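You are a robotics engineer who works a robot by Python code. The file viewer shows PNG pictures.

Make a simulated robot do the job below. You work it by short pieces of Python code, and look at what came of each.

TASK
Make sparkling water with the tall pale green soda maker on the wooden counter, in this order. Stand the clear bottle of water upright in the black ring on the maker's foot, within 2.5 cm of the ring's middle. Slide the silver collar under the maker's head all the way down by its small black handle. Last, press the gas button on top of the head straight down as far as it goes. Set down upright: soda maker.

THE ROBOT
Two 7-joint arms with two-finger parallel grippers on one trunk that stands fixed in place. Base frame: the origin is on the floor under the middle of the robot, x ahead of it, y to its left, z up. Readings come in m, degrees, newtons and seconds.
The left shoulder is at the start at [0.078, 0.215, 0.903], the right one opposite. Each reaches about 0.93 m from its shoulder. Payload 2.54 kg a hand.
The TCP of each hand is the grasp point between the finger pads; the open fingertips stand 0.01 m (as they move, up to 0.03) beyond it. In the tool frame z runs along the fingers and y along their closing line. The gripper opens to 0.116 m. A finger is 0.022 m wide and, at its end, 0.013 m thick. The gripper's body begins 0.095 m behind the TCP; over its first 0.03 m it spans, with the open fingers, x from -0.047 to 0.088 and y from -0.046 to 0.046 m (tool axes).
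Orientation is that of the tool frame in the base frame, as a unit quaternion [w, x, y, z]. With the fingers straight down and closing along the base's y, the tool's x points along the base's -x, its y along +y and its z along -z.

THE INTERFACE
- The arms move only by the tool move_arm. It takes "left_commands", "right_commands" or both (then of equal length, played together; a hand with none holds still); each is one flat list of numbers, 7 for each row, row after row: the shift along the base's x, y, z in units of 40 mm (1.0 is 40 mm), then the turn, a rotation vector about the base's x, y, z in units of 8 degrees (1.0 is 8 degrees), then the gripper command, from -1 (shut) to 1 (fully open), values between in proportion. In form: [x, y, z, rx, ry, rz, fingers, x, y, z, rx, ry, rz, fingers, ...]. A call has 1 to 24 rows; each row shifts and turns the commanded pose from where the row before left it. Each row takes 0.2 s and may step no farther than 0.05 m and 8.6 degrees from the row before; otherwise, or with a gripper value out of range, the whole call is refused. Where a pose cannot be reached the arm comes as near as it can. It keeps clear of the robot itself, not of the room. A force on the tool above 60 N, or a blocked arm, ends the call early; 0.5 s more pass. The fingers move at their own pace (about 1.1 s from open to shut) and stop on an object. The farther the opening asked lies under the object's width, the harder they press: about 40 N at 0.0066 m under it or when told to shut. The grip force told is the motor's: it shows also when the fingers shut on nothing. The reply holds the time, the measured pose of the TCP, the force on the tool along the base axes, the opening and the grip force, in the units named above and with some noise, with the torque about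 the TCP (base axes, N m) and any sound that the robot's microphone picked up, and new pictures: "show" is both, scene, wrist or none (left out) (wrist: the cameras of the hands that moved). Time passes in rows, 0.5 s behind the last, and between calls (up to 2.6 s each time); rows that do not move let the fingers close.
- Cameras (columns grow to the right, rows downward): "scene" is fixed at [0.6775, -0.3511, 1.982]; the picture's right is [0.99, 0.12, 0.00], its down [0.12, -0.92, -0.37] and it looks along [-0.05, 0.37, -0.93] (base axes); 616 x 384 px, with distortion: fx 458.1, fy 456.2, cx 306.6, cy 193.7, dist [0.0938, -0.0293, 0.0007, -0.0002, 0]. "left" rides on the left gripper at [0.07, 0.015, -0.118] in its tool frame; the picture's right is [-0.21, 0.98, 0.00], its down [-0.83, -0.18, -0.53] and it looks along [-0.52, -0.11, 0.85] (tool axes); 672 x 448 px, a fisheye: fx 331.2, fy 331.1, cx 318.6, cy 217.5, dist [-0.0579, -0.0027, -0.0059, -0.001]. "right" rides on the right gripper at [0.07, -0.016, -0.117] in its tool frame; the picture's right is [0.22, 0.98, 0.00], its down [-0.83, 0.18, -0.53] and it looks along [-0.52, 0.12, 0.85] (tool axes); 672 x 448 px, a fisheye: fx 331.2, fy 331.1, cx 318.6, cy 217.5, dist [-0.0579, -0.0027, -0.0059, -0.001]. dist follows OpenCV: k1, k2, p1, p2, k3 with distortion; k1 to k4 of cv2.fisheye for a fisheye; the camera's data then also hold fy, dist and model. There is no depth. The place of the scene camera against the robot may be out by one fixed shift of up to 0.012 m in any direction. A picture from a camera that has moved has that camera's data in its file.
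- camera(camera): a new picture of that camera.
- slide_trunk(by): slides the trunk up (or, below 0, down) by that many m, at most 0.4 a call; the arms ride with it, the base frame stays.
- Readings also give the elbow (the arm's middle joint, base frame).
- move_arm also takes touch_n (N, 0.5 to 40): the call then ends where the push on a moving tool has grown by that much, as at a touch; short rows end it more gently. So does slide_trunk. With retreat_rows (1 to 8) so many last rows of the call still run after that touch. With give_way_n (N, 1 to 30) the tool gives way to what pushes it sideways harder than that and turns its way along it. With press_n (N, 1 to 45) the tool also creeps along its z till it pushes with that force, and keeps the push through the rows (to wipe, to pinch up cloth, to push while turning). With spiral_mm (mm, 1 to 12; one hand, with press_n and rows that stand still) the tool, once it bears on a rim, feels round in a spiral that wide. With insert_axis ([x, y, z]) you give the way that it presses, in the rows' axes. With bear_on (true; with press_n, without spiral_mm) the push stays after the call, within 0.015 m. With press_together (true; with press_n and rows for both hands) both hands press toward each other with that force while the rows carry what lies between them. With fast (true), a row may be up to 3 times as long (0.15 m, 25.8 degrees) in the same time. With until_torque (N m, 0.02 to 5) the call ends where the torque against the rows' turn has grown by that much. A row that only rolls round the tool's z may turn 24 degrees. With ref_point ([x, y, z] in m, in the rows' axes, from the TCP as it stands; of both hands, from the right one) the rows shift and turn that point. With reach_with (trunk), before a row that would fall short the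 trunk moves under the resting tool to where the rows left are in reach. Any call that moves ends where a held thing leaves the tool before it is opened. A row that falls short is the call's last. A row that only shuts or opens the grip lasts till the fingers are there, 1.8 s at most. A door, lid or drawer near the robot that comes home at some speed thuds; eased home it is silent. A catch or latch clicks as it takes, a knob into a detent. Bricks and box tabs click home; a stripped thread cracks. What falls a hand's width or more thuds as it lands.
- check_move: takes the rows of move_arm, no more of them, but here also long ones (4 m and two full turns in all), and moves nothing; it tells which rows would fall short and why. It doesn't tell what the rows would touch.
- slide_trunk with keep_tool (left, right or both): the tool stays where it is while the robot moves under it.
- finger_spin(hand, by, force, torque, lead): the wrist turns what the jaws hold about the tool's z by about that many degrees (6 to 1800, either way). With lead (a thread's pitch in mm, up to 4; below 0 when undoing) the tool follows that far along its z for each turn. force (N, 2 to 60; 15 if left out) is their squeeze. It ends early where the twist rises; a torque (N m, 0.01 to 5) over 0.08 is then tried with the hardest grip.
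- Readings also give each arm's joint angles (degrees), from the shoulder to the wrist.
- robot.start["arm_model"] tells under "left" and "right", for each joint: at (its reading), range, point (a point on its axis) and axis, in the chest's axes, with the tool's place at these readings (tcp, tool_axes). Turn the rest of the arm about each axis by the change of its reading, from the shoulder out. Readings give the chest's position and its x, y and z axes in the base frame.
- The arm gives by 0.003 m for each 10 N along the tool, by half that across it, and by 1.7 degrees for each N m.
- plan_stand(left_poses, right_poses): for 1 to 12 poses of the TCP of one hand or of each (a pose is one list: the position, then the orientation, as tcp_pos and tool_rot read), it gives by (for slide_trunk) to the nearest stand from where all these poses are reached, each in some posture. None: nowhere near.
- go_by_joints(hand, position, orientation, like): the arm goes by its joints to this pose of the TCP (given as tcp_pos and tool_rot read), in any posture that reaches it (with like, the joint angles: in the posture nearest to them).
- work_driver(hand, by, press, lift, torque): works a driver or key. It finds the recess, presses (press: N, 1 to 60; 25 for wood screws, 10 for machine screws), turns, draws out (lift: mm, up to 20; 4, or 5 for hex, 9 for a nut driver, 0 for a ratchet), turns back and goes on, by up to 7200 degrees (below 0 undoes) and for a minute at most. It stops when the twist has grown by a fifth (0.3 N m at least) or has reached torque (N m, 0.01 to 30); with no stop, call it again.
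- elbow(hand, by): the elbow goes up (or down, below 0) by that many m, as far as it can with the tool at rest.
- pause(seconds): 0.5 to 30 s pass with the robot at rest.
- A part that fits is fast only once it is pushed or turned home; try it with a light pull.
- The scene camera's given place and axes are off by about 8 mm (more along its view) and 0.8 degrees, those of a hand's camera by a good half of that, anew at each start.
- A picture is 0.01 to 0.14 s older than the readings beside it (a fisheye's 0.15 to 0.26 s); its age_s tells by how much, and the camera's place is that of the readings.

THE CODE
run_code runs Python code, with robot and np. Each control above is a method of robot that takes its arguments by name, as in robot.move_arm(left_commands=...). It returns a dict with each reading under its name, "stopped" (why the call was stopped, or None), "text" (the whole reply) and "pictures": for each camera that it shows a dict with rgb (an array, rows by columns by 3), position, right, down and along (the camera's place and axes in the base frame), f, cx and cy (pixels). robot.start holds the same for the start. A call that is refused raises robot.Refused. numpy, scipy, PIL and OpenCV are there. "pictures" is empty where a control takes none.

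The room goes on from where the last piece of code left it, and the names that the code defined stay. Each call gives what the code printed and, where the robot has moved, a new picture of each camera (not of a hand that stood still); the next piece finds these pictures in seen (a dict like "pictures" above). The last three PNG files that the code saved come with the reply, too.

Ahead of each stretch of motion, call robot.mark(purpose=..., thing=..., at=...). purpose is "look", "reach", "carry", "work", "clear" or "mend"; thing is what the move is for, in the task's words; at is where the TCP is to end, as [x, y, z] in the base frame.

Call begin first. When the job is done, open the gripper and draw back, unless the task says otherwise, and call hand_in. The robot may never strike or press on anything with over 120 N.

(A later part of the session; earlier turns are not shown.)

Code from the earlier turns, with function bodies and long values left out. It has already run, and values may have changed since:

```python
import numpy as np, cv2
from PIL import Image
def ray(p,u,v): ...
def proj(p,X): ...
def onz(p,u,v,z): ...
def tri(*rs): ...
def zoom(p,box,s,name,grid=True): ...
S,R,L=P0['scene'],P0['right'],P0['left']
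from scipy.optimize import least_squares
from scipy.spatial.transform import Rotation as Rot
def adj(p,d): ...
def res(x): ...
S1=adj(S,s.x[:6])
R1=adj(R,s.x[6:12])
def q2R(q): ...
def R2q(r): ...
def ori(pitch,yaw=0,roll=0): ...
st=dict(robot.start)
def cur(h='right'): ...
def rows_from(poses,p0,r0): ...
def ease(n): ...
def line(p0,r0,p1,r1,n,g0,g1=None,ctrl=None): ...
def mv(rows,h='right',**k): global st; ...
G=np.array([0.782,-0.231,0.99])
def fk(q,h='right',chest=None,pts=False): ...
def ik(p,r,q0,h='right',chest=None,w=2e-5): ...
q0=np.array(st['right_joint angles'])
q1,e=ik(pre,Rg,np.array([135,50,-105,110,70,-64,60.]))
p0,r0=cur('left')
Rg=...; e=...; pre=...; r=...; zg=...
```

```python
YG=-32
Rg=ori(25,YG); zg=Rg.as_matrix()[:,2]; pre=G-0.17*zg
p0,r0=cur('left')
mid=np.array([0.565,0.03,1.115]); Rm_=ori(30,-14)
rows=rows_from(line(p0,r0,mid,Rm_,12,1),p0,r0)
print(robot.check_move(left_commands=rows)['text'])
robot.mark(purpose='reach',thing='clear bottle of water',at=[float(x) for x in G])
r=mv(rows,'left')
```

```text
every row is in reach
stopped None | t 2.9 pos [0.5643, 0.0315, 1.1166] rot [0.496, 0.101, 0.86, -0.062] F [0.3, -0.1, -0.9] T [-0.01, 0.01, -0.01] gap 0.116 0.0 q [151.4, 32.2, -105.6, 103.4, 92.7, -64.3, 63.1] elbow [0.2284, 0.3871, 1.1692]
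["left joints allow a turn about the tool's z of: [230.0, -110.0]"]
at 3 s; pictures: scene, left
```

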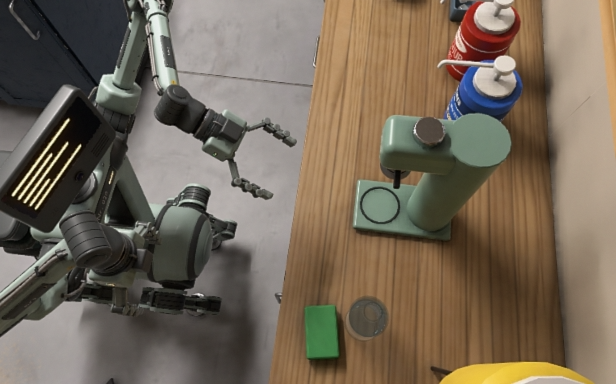

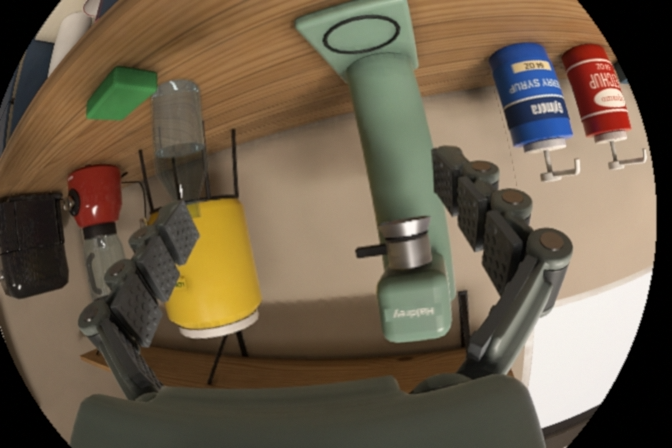

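```python
P1=dict(seen); L1=P1['left']; print({a:b for a,b in L1.items() if a!='rgb'})
zoom(L1,(340,195,470,355),7,'a.png'); zoom(L1,(125,60,245,220),7,'b.png'); zoom(L1,(285,0,430,90),8,'c.png')
```

```text
{'position': array([0.4334, 0.0784, 1.1131]), 'right': array([0.3348, 0.925 , 0.1796]), 'down': array([-0.0891, -0.1586,  0.9833]), 'along': array([ 0.938 , -0.3453,  0.0294]), 'f': 331.2, 'cx': 318.6, 'cy': 217.5, 'fy': 331.1, 'dist': array([-0.0579, -0.0027, -0.0059, -0.001 ]), 'model': 'fisheye', 'age_s': 0.218}
at 3 s; pictures: a.png, b.png, c.png
```

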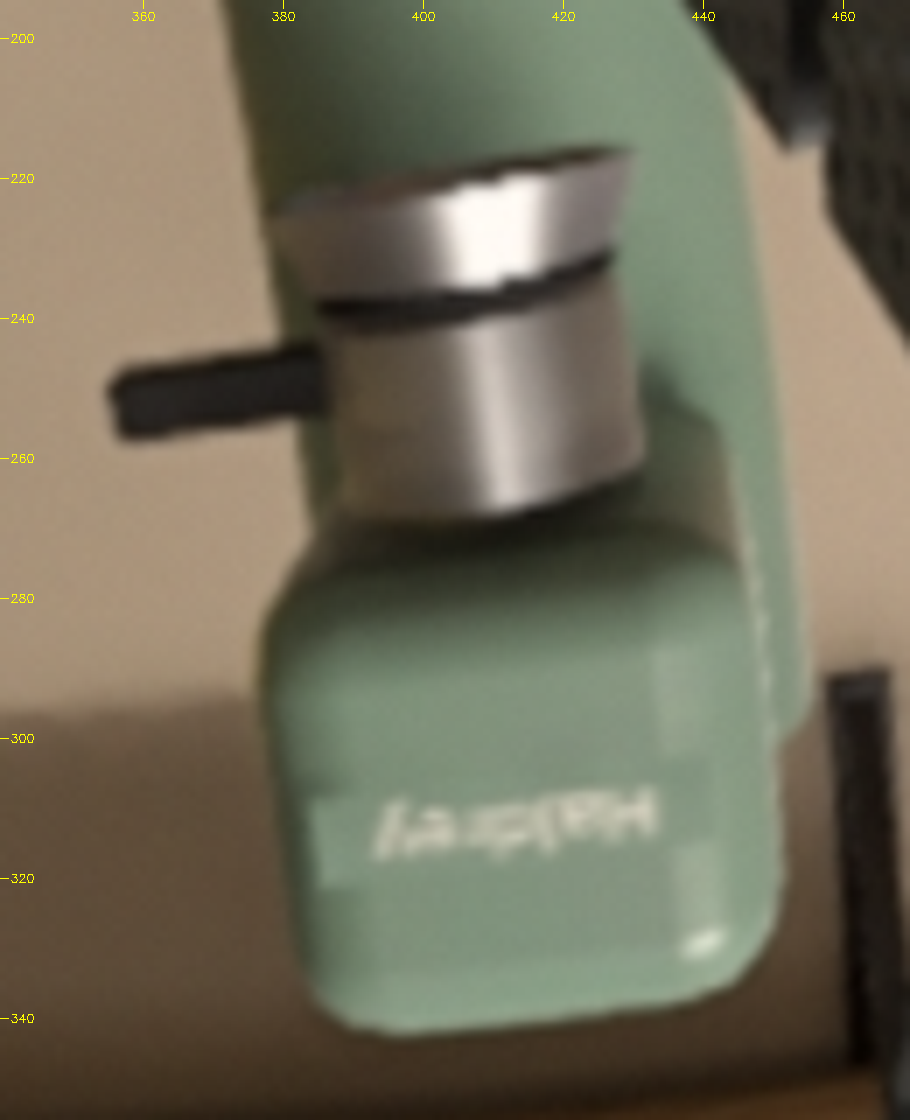

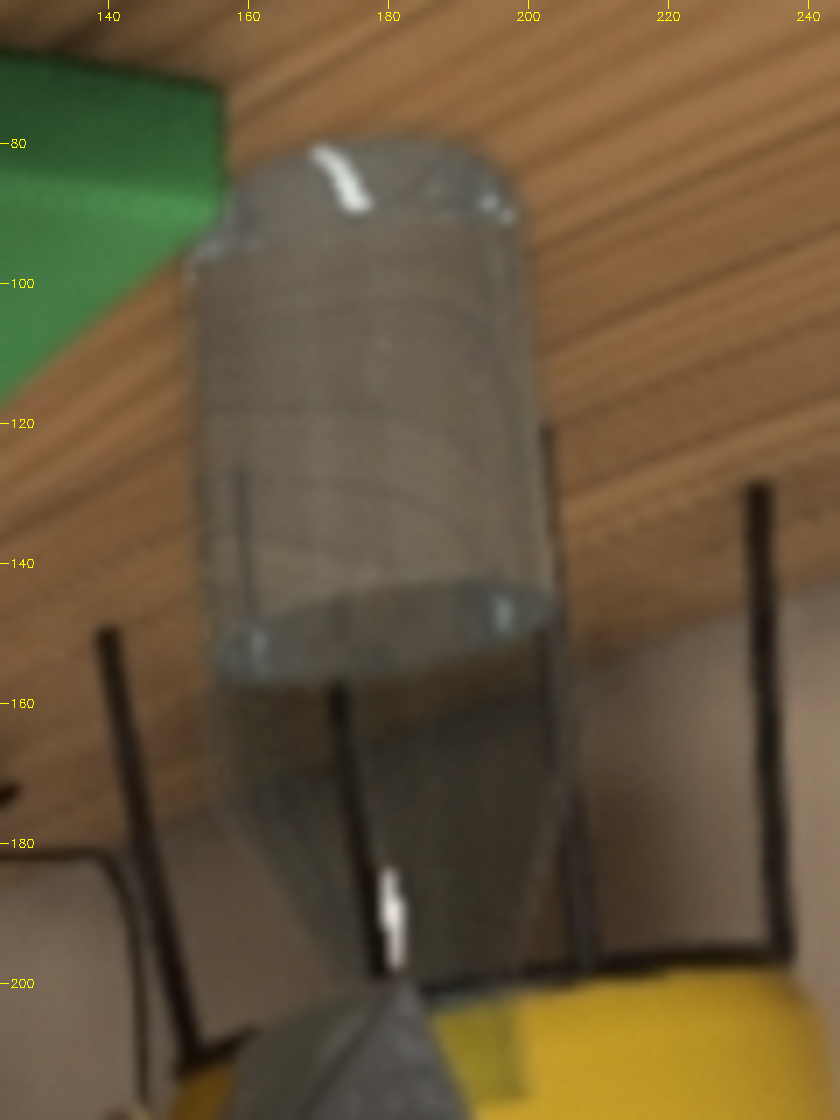

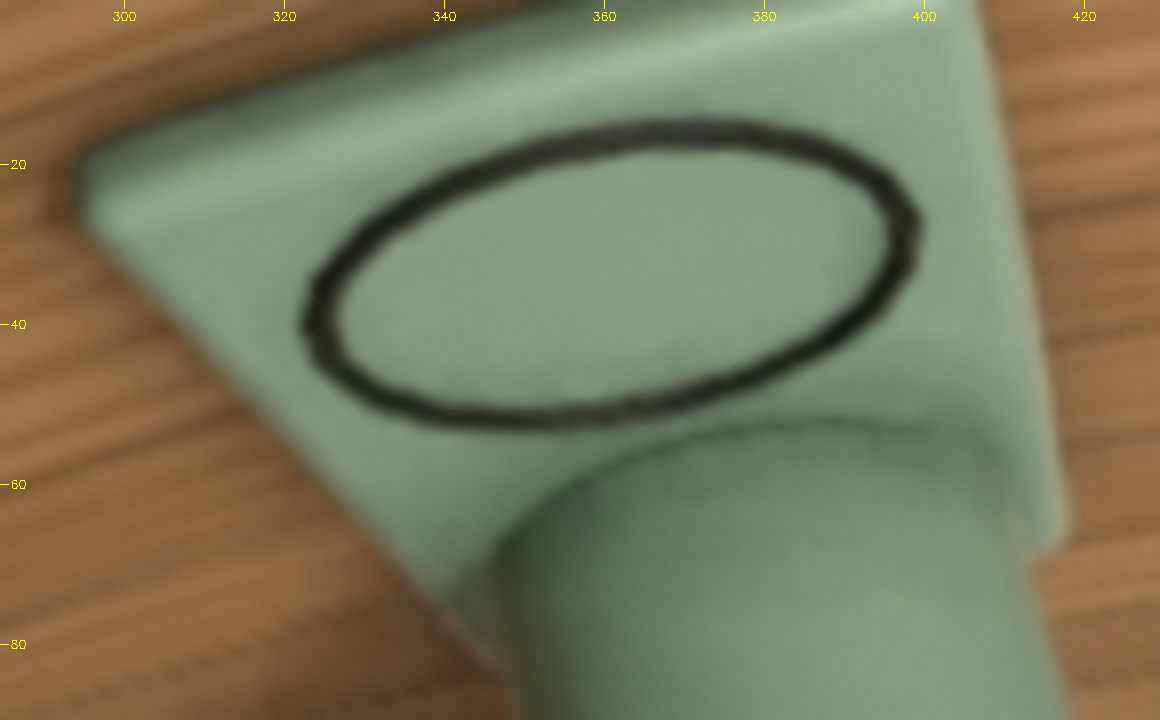

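```python
print('ring',tri(ray(L1,361,35.5),ray(S1,379.4,204.6),ray(R1,400.3,368.3)))
print('handle tip',tri(ray(L1,356.5,252),ray(S1,396,186)))
def onaxis(p,u,v,c):
    o,d=ray(p,u,v); t=((np.array(c[:2])-o[:2])@d[:2])/(d[:2]@d[:2]); return o+t*d
for nm,uv in {'collar bot':(404,220),'collar top':(409,262)}.items(): print(nm,onaxis(L1,*uv,[.799,.045]))
for nm,uv in {'bl':(152,100),'br':(200,92),'wl':(155.5,154),'wr':(204,146),'shl':(157,176),'shr':(207,166)}.items(): print(nm,onaxis(L1,*uv,[.782,-.231]))
p0,r0=cur('left')
rows=rows_from(line(p0,r0,pre,Rg,7,1,ctrl=[0.585,-0.08,1.095]),p0,r0)
c=robot.check_move(left_commands=rows)['text']; print(c)
if c.startswith('every'): r=mv(rows,'left')
```

```text
ring (array([0.797 , 0.043 , 0.9154]), [0.0026, 0.0025, 0.002])
handle tip (array([ 0.796 , -0.0141,  1.1719]), [0.0033, 0.0033])
collar bot [0.7987 0.0422 1.1432]
collar top [0.7986 0.0407 1.1909]
bl [ 0.7502 -0.2607  0.9123]
br [ 0.8013 -0.206   0.911 ]
wl [ 0.7503 -0.2606  0.9967]
wr [ 0.8001 -0.2079  0.9968]
shl [ 0.7494 -0.2614  1.0285]
shr [ 0.8004 -0.2074  1.0266]
every row is in reach
stopped None | t 4.8 pos [0.6518, -0.1527, 1.0605] rot [0.516, 0.236, 0.81, -0.149] F [0.7, 0.2, -0.2] T [0.02, 0.02, 0.0] gap 0.116 0.0 q [134.2, 12.3, -104.6, 85.5, 82.5, -43.1, 58.2] elbow [0.3292, 0.2691, 1.1401]
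["left joints allow a turn about the tool's z of: [230.0, -120.0]"]
at 5 s; pictures: scene, left
```

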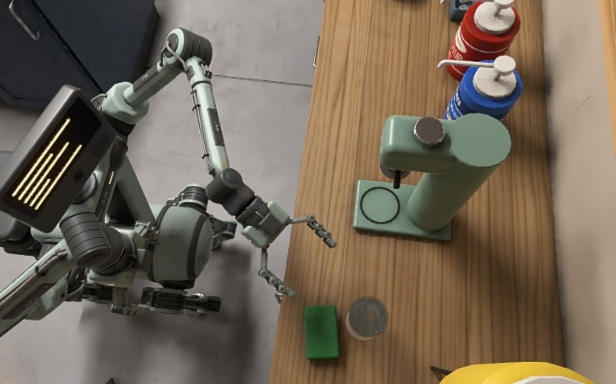

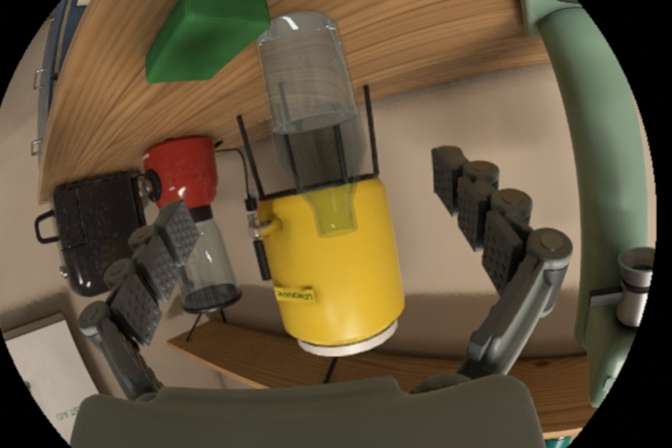

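```python
P2=dict(seen); L2=P2['left']
zoom(L2,(240,0,400,250),5,'a.png'); zoom(L2,(560,220,672,420),6,'b.png'); zoom(P2['scene'],(240,195,400,345),7,'c.png')
```

```text
at 5 s; pictures: a.png, b.png, c.png
```

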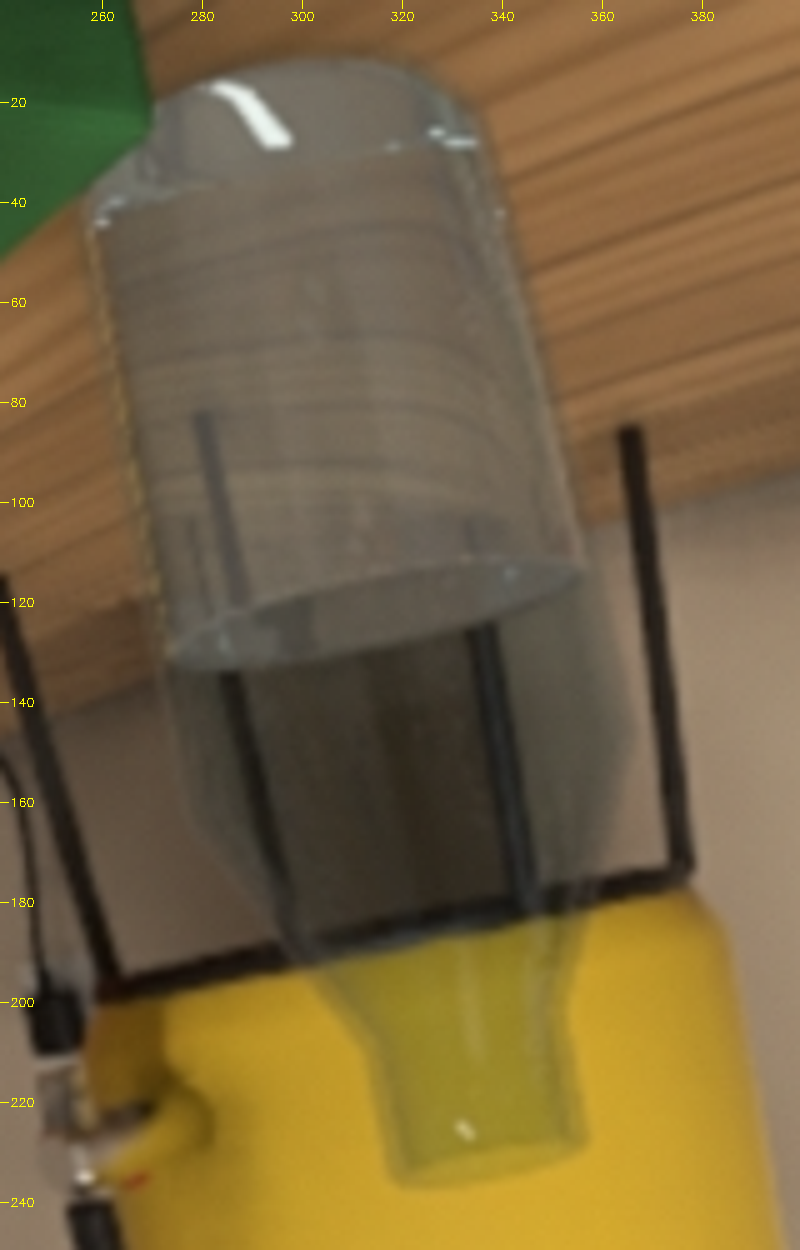

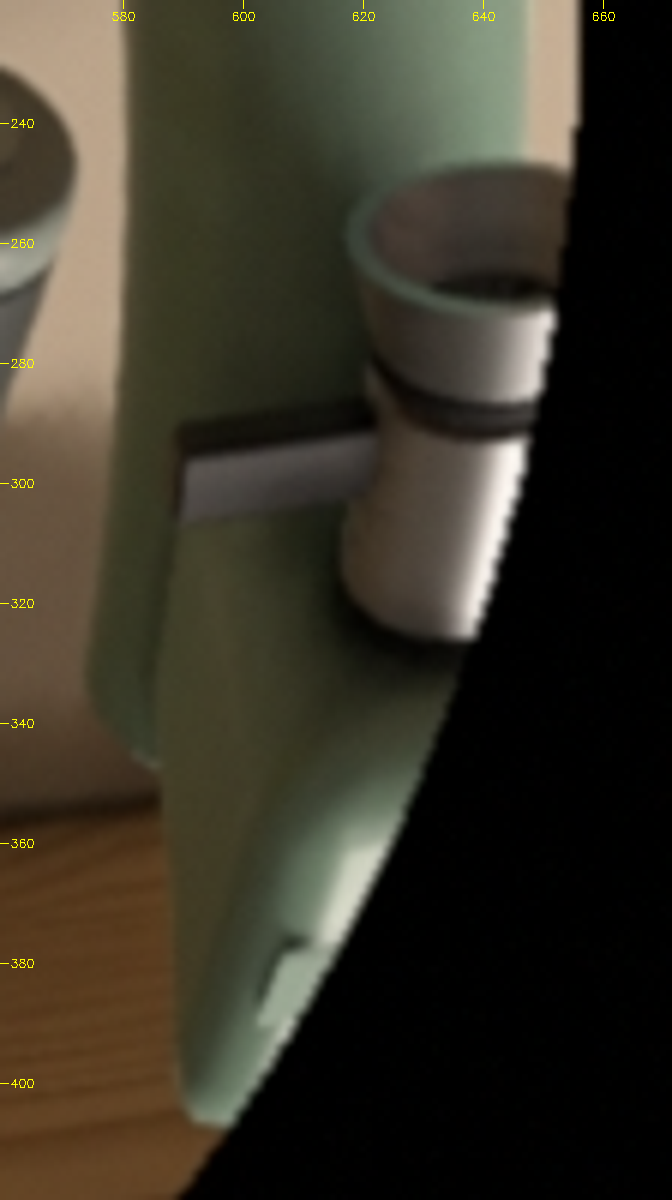

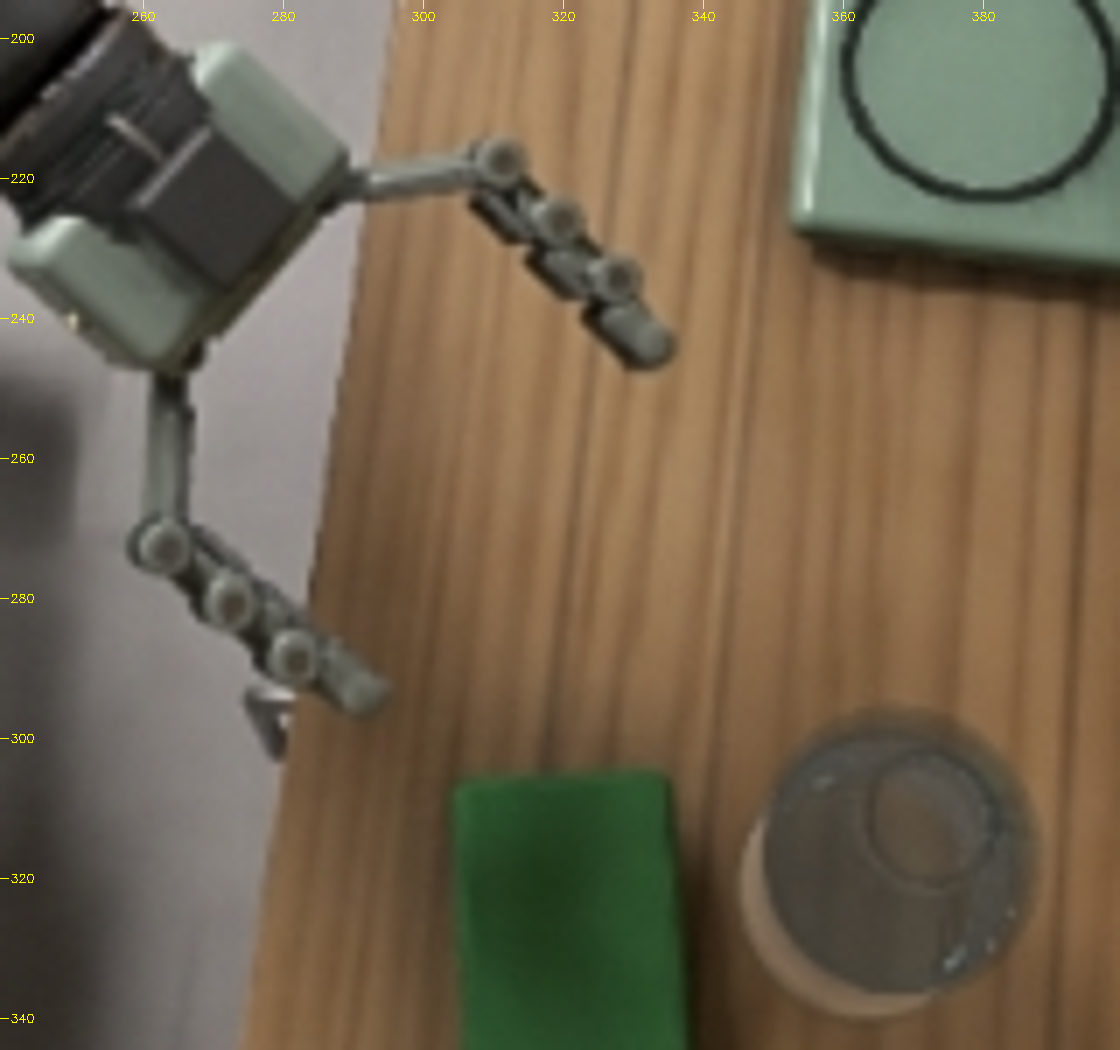

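```python
def adjc(p,d):
    M=np.stack([p['right'],p['down'],p['along']],1)
    return adj(p,np.r_[M@d[:3],M@d[3:6]])
views={'S':(S,0),'R':(R,1),'L0':(L,2),'L1':(L1,2),'L2':(L2,2)}
def ringpts(p,box,thr):
    a=p['rgb'][box[1]:box[3],box[0]:box[2]].astype(float).mean(2); v,u=np.nonzero(a<thr); return np.stack([u+box[0],v+box[1]],1).astype(float)
RP={'S':ringpts(S,(358,186,401,225),55),'R':ringpts(R,(375,354,426,382),60),'L0':ringpts(L,(229,303,288,343),60),'L1':ringpts(L1,(320,12,401,55),65)}
for k in RP:
    c={'S':(379.4,204.6),'R':(400.3,368.3),'L0':(259.7,323.5),'L1':(361,35.5)}[k]
    X=np.array([onz(views[k][0],u,v,.915) for u,v in RP[k]]); d=np.linalg.norm(X[:,:2]-onz(views[k][0],*c,.915)[:2],axis=1)
    RP[k]=RP[k][(d>.038)&(d<.056)]; RP[k]=RP[k][::max(1,len(RP[k])//40)]; print(k,len(RP[k]))
obs={'c1':{'S':(358.5,180.7),'R':(438,351.5),'L0':(285,295)},
 'c2':{'S':(354,226),'R':(381.5,350),'L0':(215,303),'L1':(297,26)},
 'b1':{'S':(305,307),'R':(275,307)},'b2':{'S':(335,305),'R':(276,335),'L1':(156,92),'L2':(269.5,24)},'b3':{'S':(338,356),'R':(213,330)},'b4':{'S':(307,357),'R':(206,304)},
 'water':{'L1':(179.7,150),'L2':(314.5,122)},'mouth':{'L2':(337.5,231.5),'S':(373,311)},
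 'htip':{'L1':(356.5,252),'L2':(589.5,298.5),'S':(395.7,186.5)},
 'leg':{'L1':(233,129),'L2':(365,85),'S':(431.5,368.5),'R':(220.5,374.5)}}
names=list(obs)
X0=np.array([tri(*[ray(views[k][0],*v) for k,v in o.items()])[0] for o in obs.values()])
pt,rt=cur('left'); tips=[(pt+rt.apply([-.008,.0645,.004]),(333,243.5)),(pt+rt.apply([-.008,-.0645,.004]),(291.5,293))]
def res(x):
    cs={k:adjc(p,x[6*i:6*i+6]) for k,(p,i) in views.items()}
    ring=x[18:22]; X=dict(zip(names,x[22:].reshape(-1,3))); r=[]
    for n,o in obs.items():
        for k,v in o.items(): r+=list((proj(cs[k],X[n])[0]-v)/1.0)
    for k,pp in RP.items():
        Y=np.array([onz(cs[k],u,v,ring[2]) for u,v in pp]); r+=list((np.linalg.norm(Y[:,:2]-ring[:2],axis=1)-ring[3])/.003)
    for Xt,v in tips: r+=list((proj(cs['S'],Xt)[0]-v)/1.5)
    r+=list(x[0:3]/0.008)+list(x[3:6]/np.radians(.6))
    for i in(1,2): r+=list(x[6*i:6*i+3]/0.003)+list(x[6*i+3:6*i+6]/np.radians(.35))
    r+=list((X['water'][:2]-X['mouth'][:2])/.001)
    return np.array(r)
s=least_squares(res,np.r_[np.zeros(18),[.797,.043,.915,.046],X0.ravel()],loss='soft_l1')
print(s.cost,s.x[:18].reshape(3,6)); print('ring',s.x[18:22])
for n,X in zip(names,s.x[22:].reshape(-1,3)): print(n,X)
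dS,dL=s.x[:6],s.x[12:18]; XX=dict(zip(names,s.x[22:].reshape(-1,3))); ring=s.x[18:21]
Sc,L1c,L2c=adjc(S,dS),adjc(L1,dL),adjc(L2,dL); B=(XX['water']+XX['mouth'])[:2]/2
for nm,uv in {'l':(272,132),'r':(359.5,112),'shl':(277,160),'shr':(366.5,146),'ml':(318,236),'mr':(357.5,227),'bl':(257,45),'br':(337,27)}.items():
    X=onaxis(L2c,*uv,B); print(nm,X,np.linalg.norm(X[:2]-B))
for nm,uv in {'collar bot':(404,220),'collar top':(409,262),'cl':(378,225),'cr':(430,216)}.items(): print(nm,onaxis(L1c,*uv,ring))
```

```text
S 42
R 41
L0 47
L1 43
91.78689135286163 [[ 0.0015  0.0095  0.0173 -0.007  -0.011  -0.0032]
 [-0.0012  0.0011 -0.0025 -0.0084  0.0016 -0.01  ]
 [ 0.0065  0.0046 -0.0017  0.0041 -0.0017 -0.0019]]
ring [0.7934 0.047  0.9218 0.0454]
c1 [0.7388 0.1067 0.9139]
c2 [ 0.7386 -0.0131  0.9148]
b1 [ 0.6481 -0.2146  0.9264]
b2 [ 0.7106 -0.2043  0.9315]
b3 [ 0.7302 -0.3063  0.9321]
b4 [ 0.6661 -0.3166  0.9323]
water [ 0.7763 -0.2308  1.0004]
mouth [ 0.7766 -0.2305  1.0981]
htip [ 0.7947 -0.0117  1.1737]
leg [ 0.9943 -0.2911  0.9168]
l [ 0.7497 -0.2583  1.0022] 0.038466257462569806
r [ 0.7951 -0.1962  0.9998] 0.03919190623416236
shl [ 0.7495 -0.2585  1.0271] 0.03879677435436192
shr [ 0.795  -0.1964  1.0301] 0.03893308460679853
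ml [ 0.7655 -0.2439  1.0986] 0.01716822485254878
mr [ 0.7862 -0.2154  1.0974] 0.018134663867316388
bl [ 0.7501 -0.258   0.9157] 0.037963370502883495
br [ 0.7946 -0.1975  0.9135] 0.037763431160840605
collar bot [0.7935 0.0483 1.1467]
collar top [0.7934 0.0468 1.1936]
cl [0.7884 0.0196 1.1471]
cr [0.794  0.0775 1.147 ]
at 5 s; pictures: none, as the robot has not moved
```

```python
hz=np.array([zg[0],zg[1],0]);hz/=np.linalg.norm(hz)
G=np.array([B[0],B[1],0.995])+0.004*hz
p0,r0=cur('left')
poses=line(p0,r0,G,Rg,8,1)
robot.mark(purpose='reach',thing='clear bottle of water',at=[float(x) for x in G])
r=mv(rows_from(poses,p0,r0),'left',show='wrist')
Image.fromarray(r['pictures']['left']['rgb']).save('a.png')
if r['stopped'] is None and np.linalg.norm(r['left_ft_force'])<4:
    r=mv([0,0,0,0,0,0,-1.0],'left')
```

```text
stopped None | t 6.9 pos [0.7809, -0.2322, 0.9956] rot [0.517, 0.232, 0.811, -0.144] F [-0.3, 0.7, -0.4] T [-0.02, 0.01, -0.01] gap 0.116 0.1 q [116.7, -8.7, -104.5, 47.1, 87.2, -37.1, 38.0] elbow [0.3856, 0.1402, 1.0506]
["left joints allow a turn about the tool's z of: [210.0, -130.0]"]
stopped None | t 8.3 pos [0.7811, -0.2321, 0.9958] rot [0.519, 0.234, 0.809, -0.145] F [0.7, 0.5, 0.4] T [0.04, -0.02, 0.01] gap 0.0773 39.0 q [116.8, -8.7, -104.5, 47.1, 87.1, -37.0, 38.1] elbow [0.3856, 0.1402, 1.0506]
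["left joints allow a turn about the tool's z of: [210.0, -130.0]"]
at 8 s; pictures: scene, left, a.png
```

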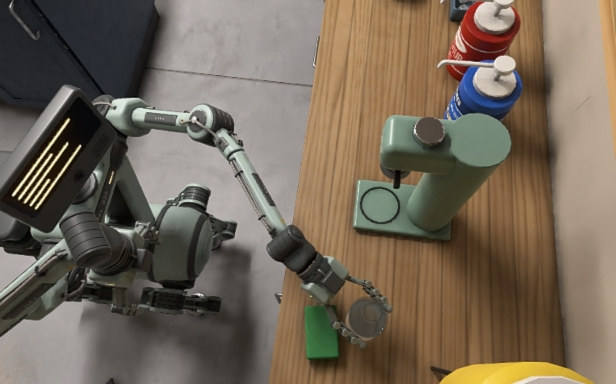

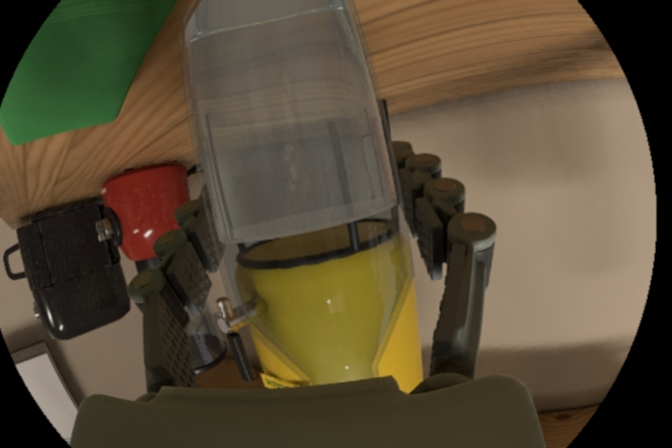

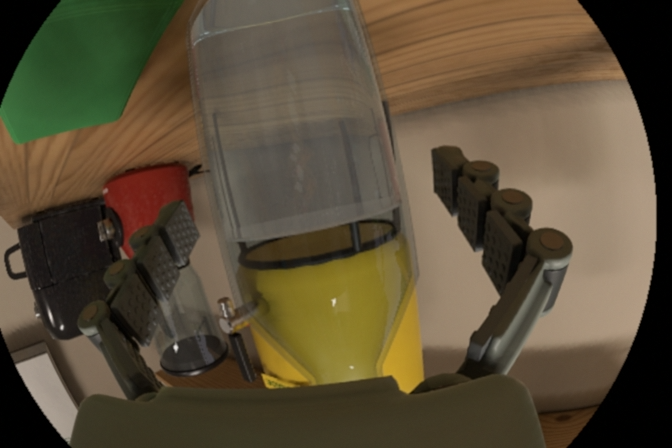

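```python
p0,r0=cur('left'); Gm=p0.copy()
Rp=ori(25,-10); hz2=Rp.as_matrix()[:,2].copy(); hz2[2]=0; hz2/=np.linalg.norm(hz2)
T=np.array([ring[0],ring[1]-0.001,p0[2]+0.032])+0.0047*hz2
n=16; poses=[]; rv=(Rp*r0.inv()).as_rotvec()
zs=[.006,.016,.025,.030]+[.032]*(n-4)
ss=np.r_[0,0,ease(n-2)]; ss[2:]=0.15*np.arange(1,n-1)/(n-2)+0.85*(1-np.cos(np.pi*np.arange(1,n-1)/(n-2)))/2
for z,s_ in zip(zs,ss):
    p=p0+(T-p0)*s_; p[2]=p0[2]+z; poses.append((p,Rot.from_rotvec(rv*s_)*r0,-1.0))
rows=rows_from(poses,p0,r0)+[0,0,0,0,0,0,-1.0]*2
c=robot.check_move(left_commands=rows)['text']; print(c,T)
robot.mark(purpose='carry',thing='clear bottle of water',at=[float(T[0]),float(T[1]),float(p0[2]+.016)])
if c.startswith('every'): r=mv(rows,'left')
```

```text
every row is in reach [0.798  0.0452 1.0278]
stopped None | t 12.5 pos [0.7977, 0.0465, 1.0268] rot [0.534, 0.071, 0.841, -0.047] F [0.3, 1.5, -5.1] T [-0.03, -0.03, 0.02] gap 0.0773 38.7 q [129.1, 20.3, -115.5, 75.0, 76.4, -44.3, 59.3] elbow [0.3452, 0.3194, 1.11]
["left joints allow a turn about the tool's z of: [230.0, -120.0]"]
at 13 s; pictures: scene, left
```

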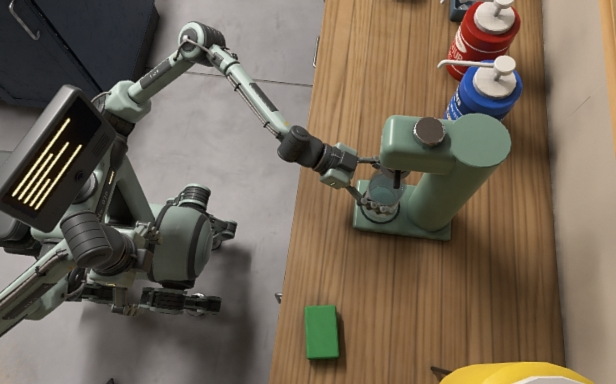

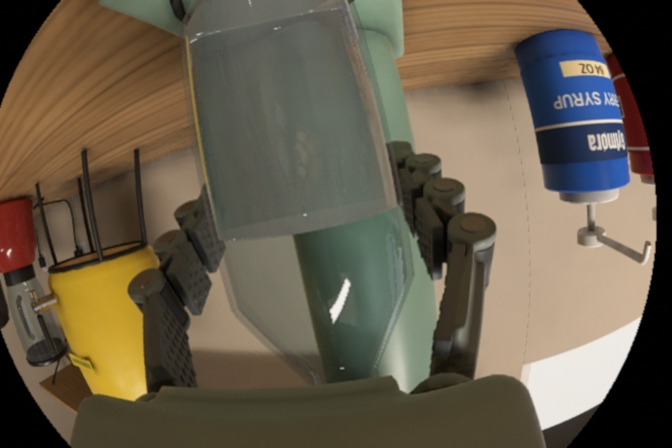

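```python
P3=dict(seen)
def circ(c,r,n=60):
    a=np.linspace(0,2*np.pi,n); return np.stack([c[0]+r*np.cos(a),c[1]+r*np.sin(a),np.full(n,c[2])],1)
def overlay(p,pc,box,s,curves,name):
    zoom(p,box,s,name); a=np.array(Image.open(name))
    for X,col in curves:
        for u,v in proj(pc,X): cv2.circle(a,(int((u-box[0]+.5)*s),int((v-box[1]+.5)*s)),1,col,-1)
    Image.fromarray(a).save(name)
zoom(P3['scene'],(335,145,425,235),11,'a.png')
overlay(P3['scene'],Sc,(335,145,425,235),11,[(circ(ring,.0454),(255,0,0)),(circ([ring[0],ring[1],.945],.038),(255,255,0)),(circ([ring[0],ring[1],1.032],.037),(0,255,255))],'b.png')
L3c=adjc(P3['left'],dL)
overlay(P3['left'],L3c,(100,0,450,260),3,[(circ(ring,.0454,120),(255,0,0)),(circ([ring[0],ring[1],.945],.038),(255,255,0)),(circ([ring[0],ring[1],1.032],.037),(0,255,255))],'c.png')
```

```text
at 13 s; pictures: a.png, b.png, c.png
```

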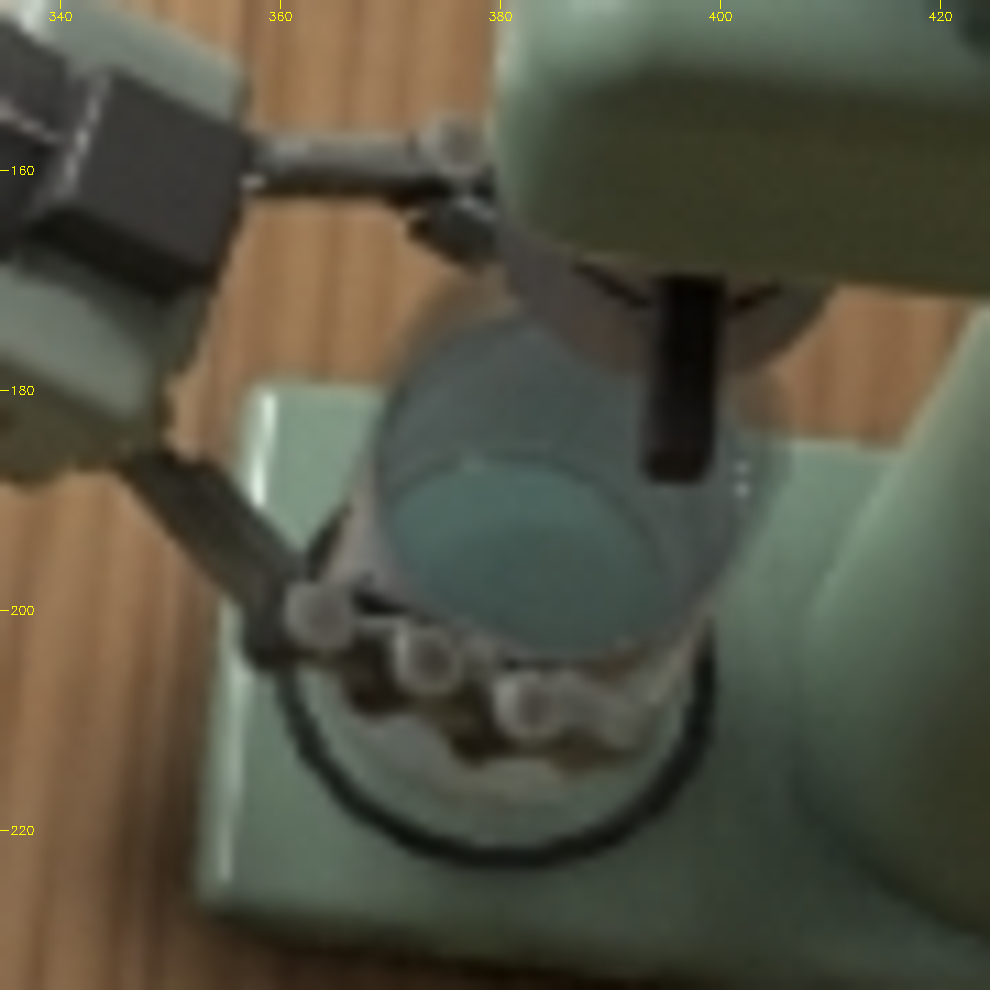

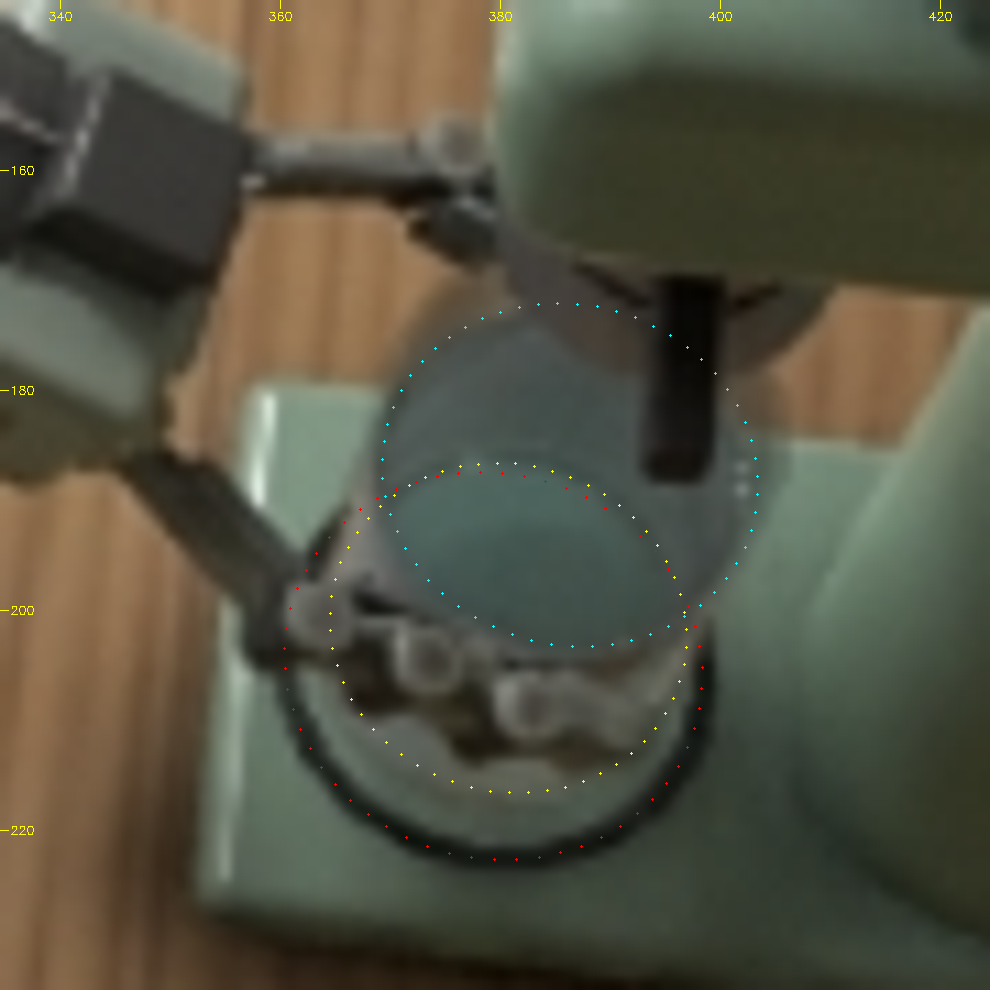

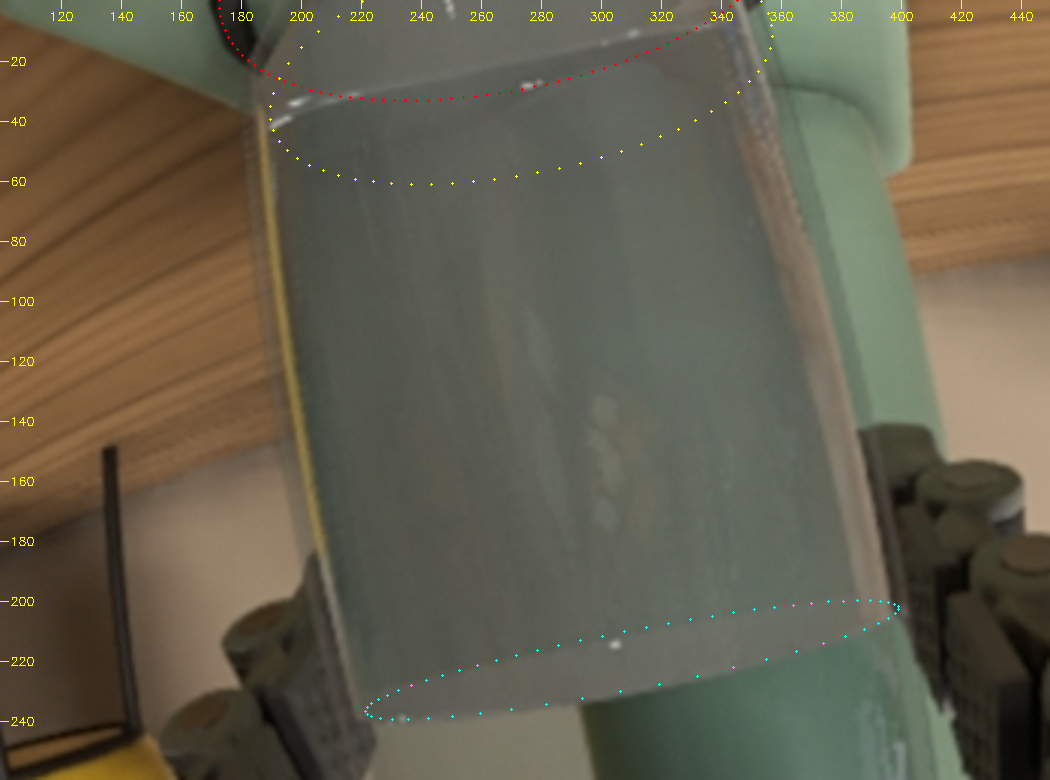

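```python
rows=[0.001/.04,0.0015/.04,-0.005/.04,0,0,0,-1.0]+[0,0,-0.003/.04,0,0,0,-1.0]*8
r=mv(rows,'left',touch_n=4)
```

```text
stopped stopped in row 6 (left hand): the force on the tool changed by as much as was asked; the commanded pose now lies on the row's line, as far along as the tool got | t 14.2 pos [0.798, 0.0484, 1.0145] rot [0.535, 0.071, 0.841, -0.046] F [-0.2, -0.3, -3.5] T [0.09, -0.02, 0.02] gap 0.0773 39.1 q [128.3, 20.9, -115.7, 76.3, 74.3, -44.0, 61.1] elbow [0.3443, 0.3241, 1.1056]
["left joints allow a turn about the tool's z of: [230.0, -120.0]", "stopped in row 6 (left hand): the force on the tool changed by as much as was asked; the commanded pose now lies on the row's line, as far along as the tool got"]
at 14 s; pictures: scene, left
```

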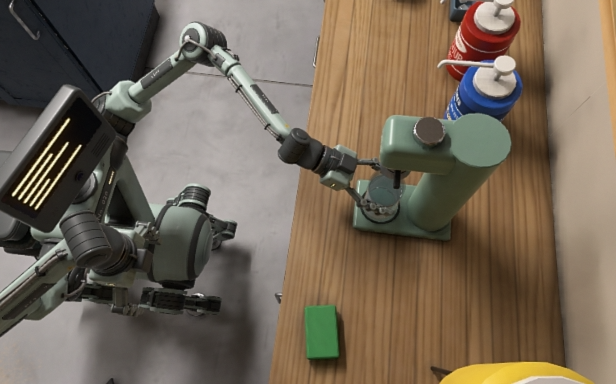

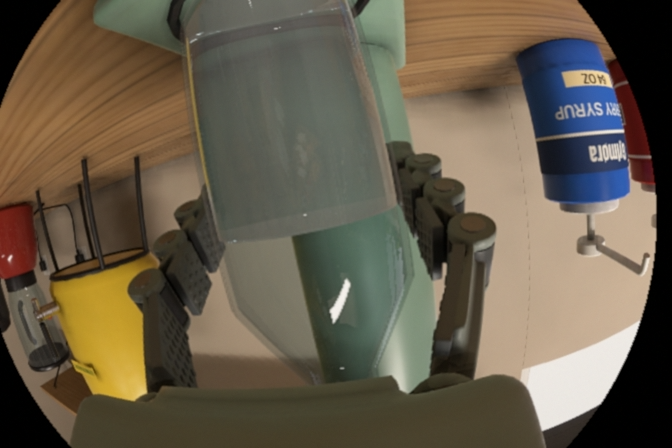

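```python
r=mv([0,0,-0.001/.04,0,0,0,-1.0],'left')
p0,r0=cur('left')
zp=r0.as_matrix()[:,2]
pa=p0-0.085*zp
robot.mark(purpose='clear',thing='clear bottle of water',at=[float(x) for x in pa])
poses=[(p0,r0,1.0)]+[(p0-d*zp,r0,1.0) for d in(.008,.028,.056,.085)]
r=mv(rows_from(poses,p0,r0),'left',show='both'); P4=r['pictures']
Image.fromarray(P4['left']['rgb']).save('a.png')
if r['stopped'] is None and np.linalg.norm(r['left_ft_force'])<3:
    p0,r0=cur('left')
    Rh=ori(12,8); zh=Rh.as_matrix()[:,2]
    H=np.array([0.776,-0.013,1.207]); preH=H-0.065*zh
    poses=line(p0,r0,preH,Rh,8,0,ctrl=[0.675,0.03,1.12])
    poses=[(p,rr,g) for (p,rr,_),g in zip(poses,[1,.6,-1,-1,-1,-1,-1,-1])]
    rows=rows_from(poses,p0,r0)+[0,0,0,0,0,0,-1.0]
    c=robot.check_move(left_commands=rows)['text']; print(c,preH)
    robot.mark(purpose='reach',thing='small black handle of the silver collar',at=[float(x) for x in H])
    if c.startswith('every'): r=mv(rows,'left')
```

```text
stopped None | t 14.6 pos [0.7975, 0.0483, 1.0145] rot [0.536, 0.072, 0.84, -0.046] F [0.4, 1.2, -1.5] T [0.11, -0.13, -0.01] gap 0.0773 39.4 q [128.3, 21.0, -115.8, 76.6, 73.8, -43.9, 61.5] elbow [0.3443, 0.3241, 1.1056]
["left joints allow a turn about the tool's z of: [230.0, -120.0]"]
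stopped None | t 17.5 pos [0.7227, 0.0614, 1.047] rot [0.534, 0.071, 0.841, -0.05] F [-0.8, 0.1, -0.5] T [-0.01, 0.02, -0.02] gap 0.1157 0.2 q [136.4, 28.3, -114.1, 90.8, 74.6, -50.2, 65.4] elbow [0.3038, 0.3641, 1.1273]
["left joints allow a turn about the tool's z of: [240.0, -110.0]"]
every row is in reach [ 0.713  -0.0218  1.2205]
stopped None | t 19.7 pos [0.713, -0.0212, 1.2237] rot [0.627, -0.055, 0.776, 0.045] F [-0.2, 0.7, 0.4] T [-0.01, -0.04, 0.02] gap 0.0004 33.4 q [144.5, 2.1, -111.9, 62.0, 74.7, -67.5, 70.9] elbow [0.2892, 0.2099, 1.1856]
["left joints allow a turn about the tool's z of: [240.0, -100.0]"]
at 20 s; pictures: scene, left, a.png
```

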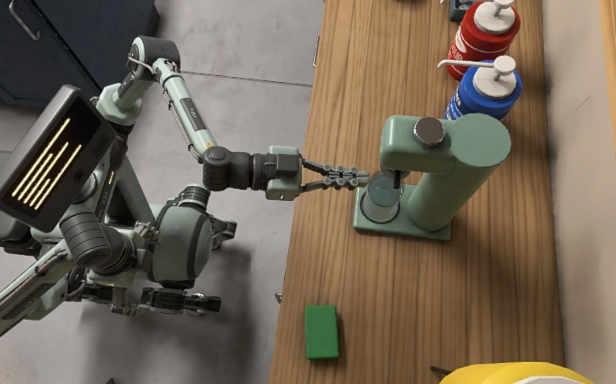

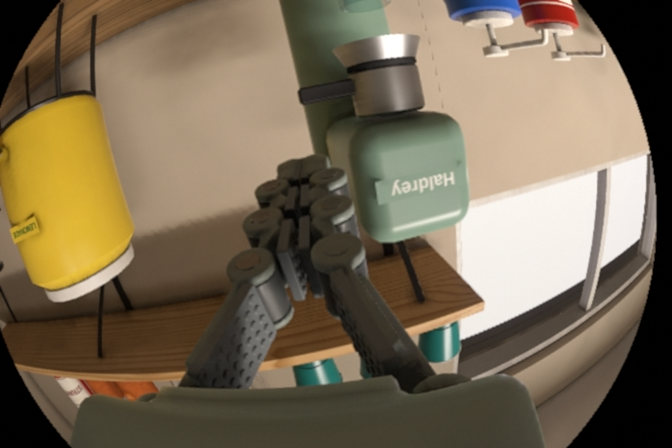

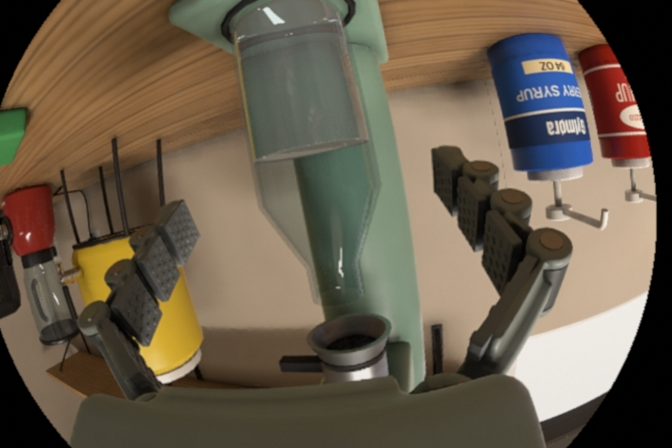

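```python
P5=dict(seen); L4c=adjc(P4['left'],dL); L5c=adjc(P5['left'],dL)
zoom(P5['left'],(240,0,480,250),5,'a.png'); zoom(P5['scene'],(295,140,425,235),9,'b.png'); zoom(P4['left'],(265,270,415,390),7,'c.png')
```

```text
at 20 s; pictures: a.png, b.png, c.png
```

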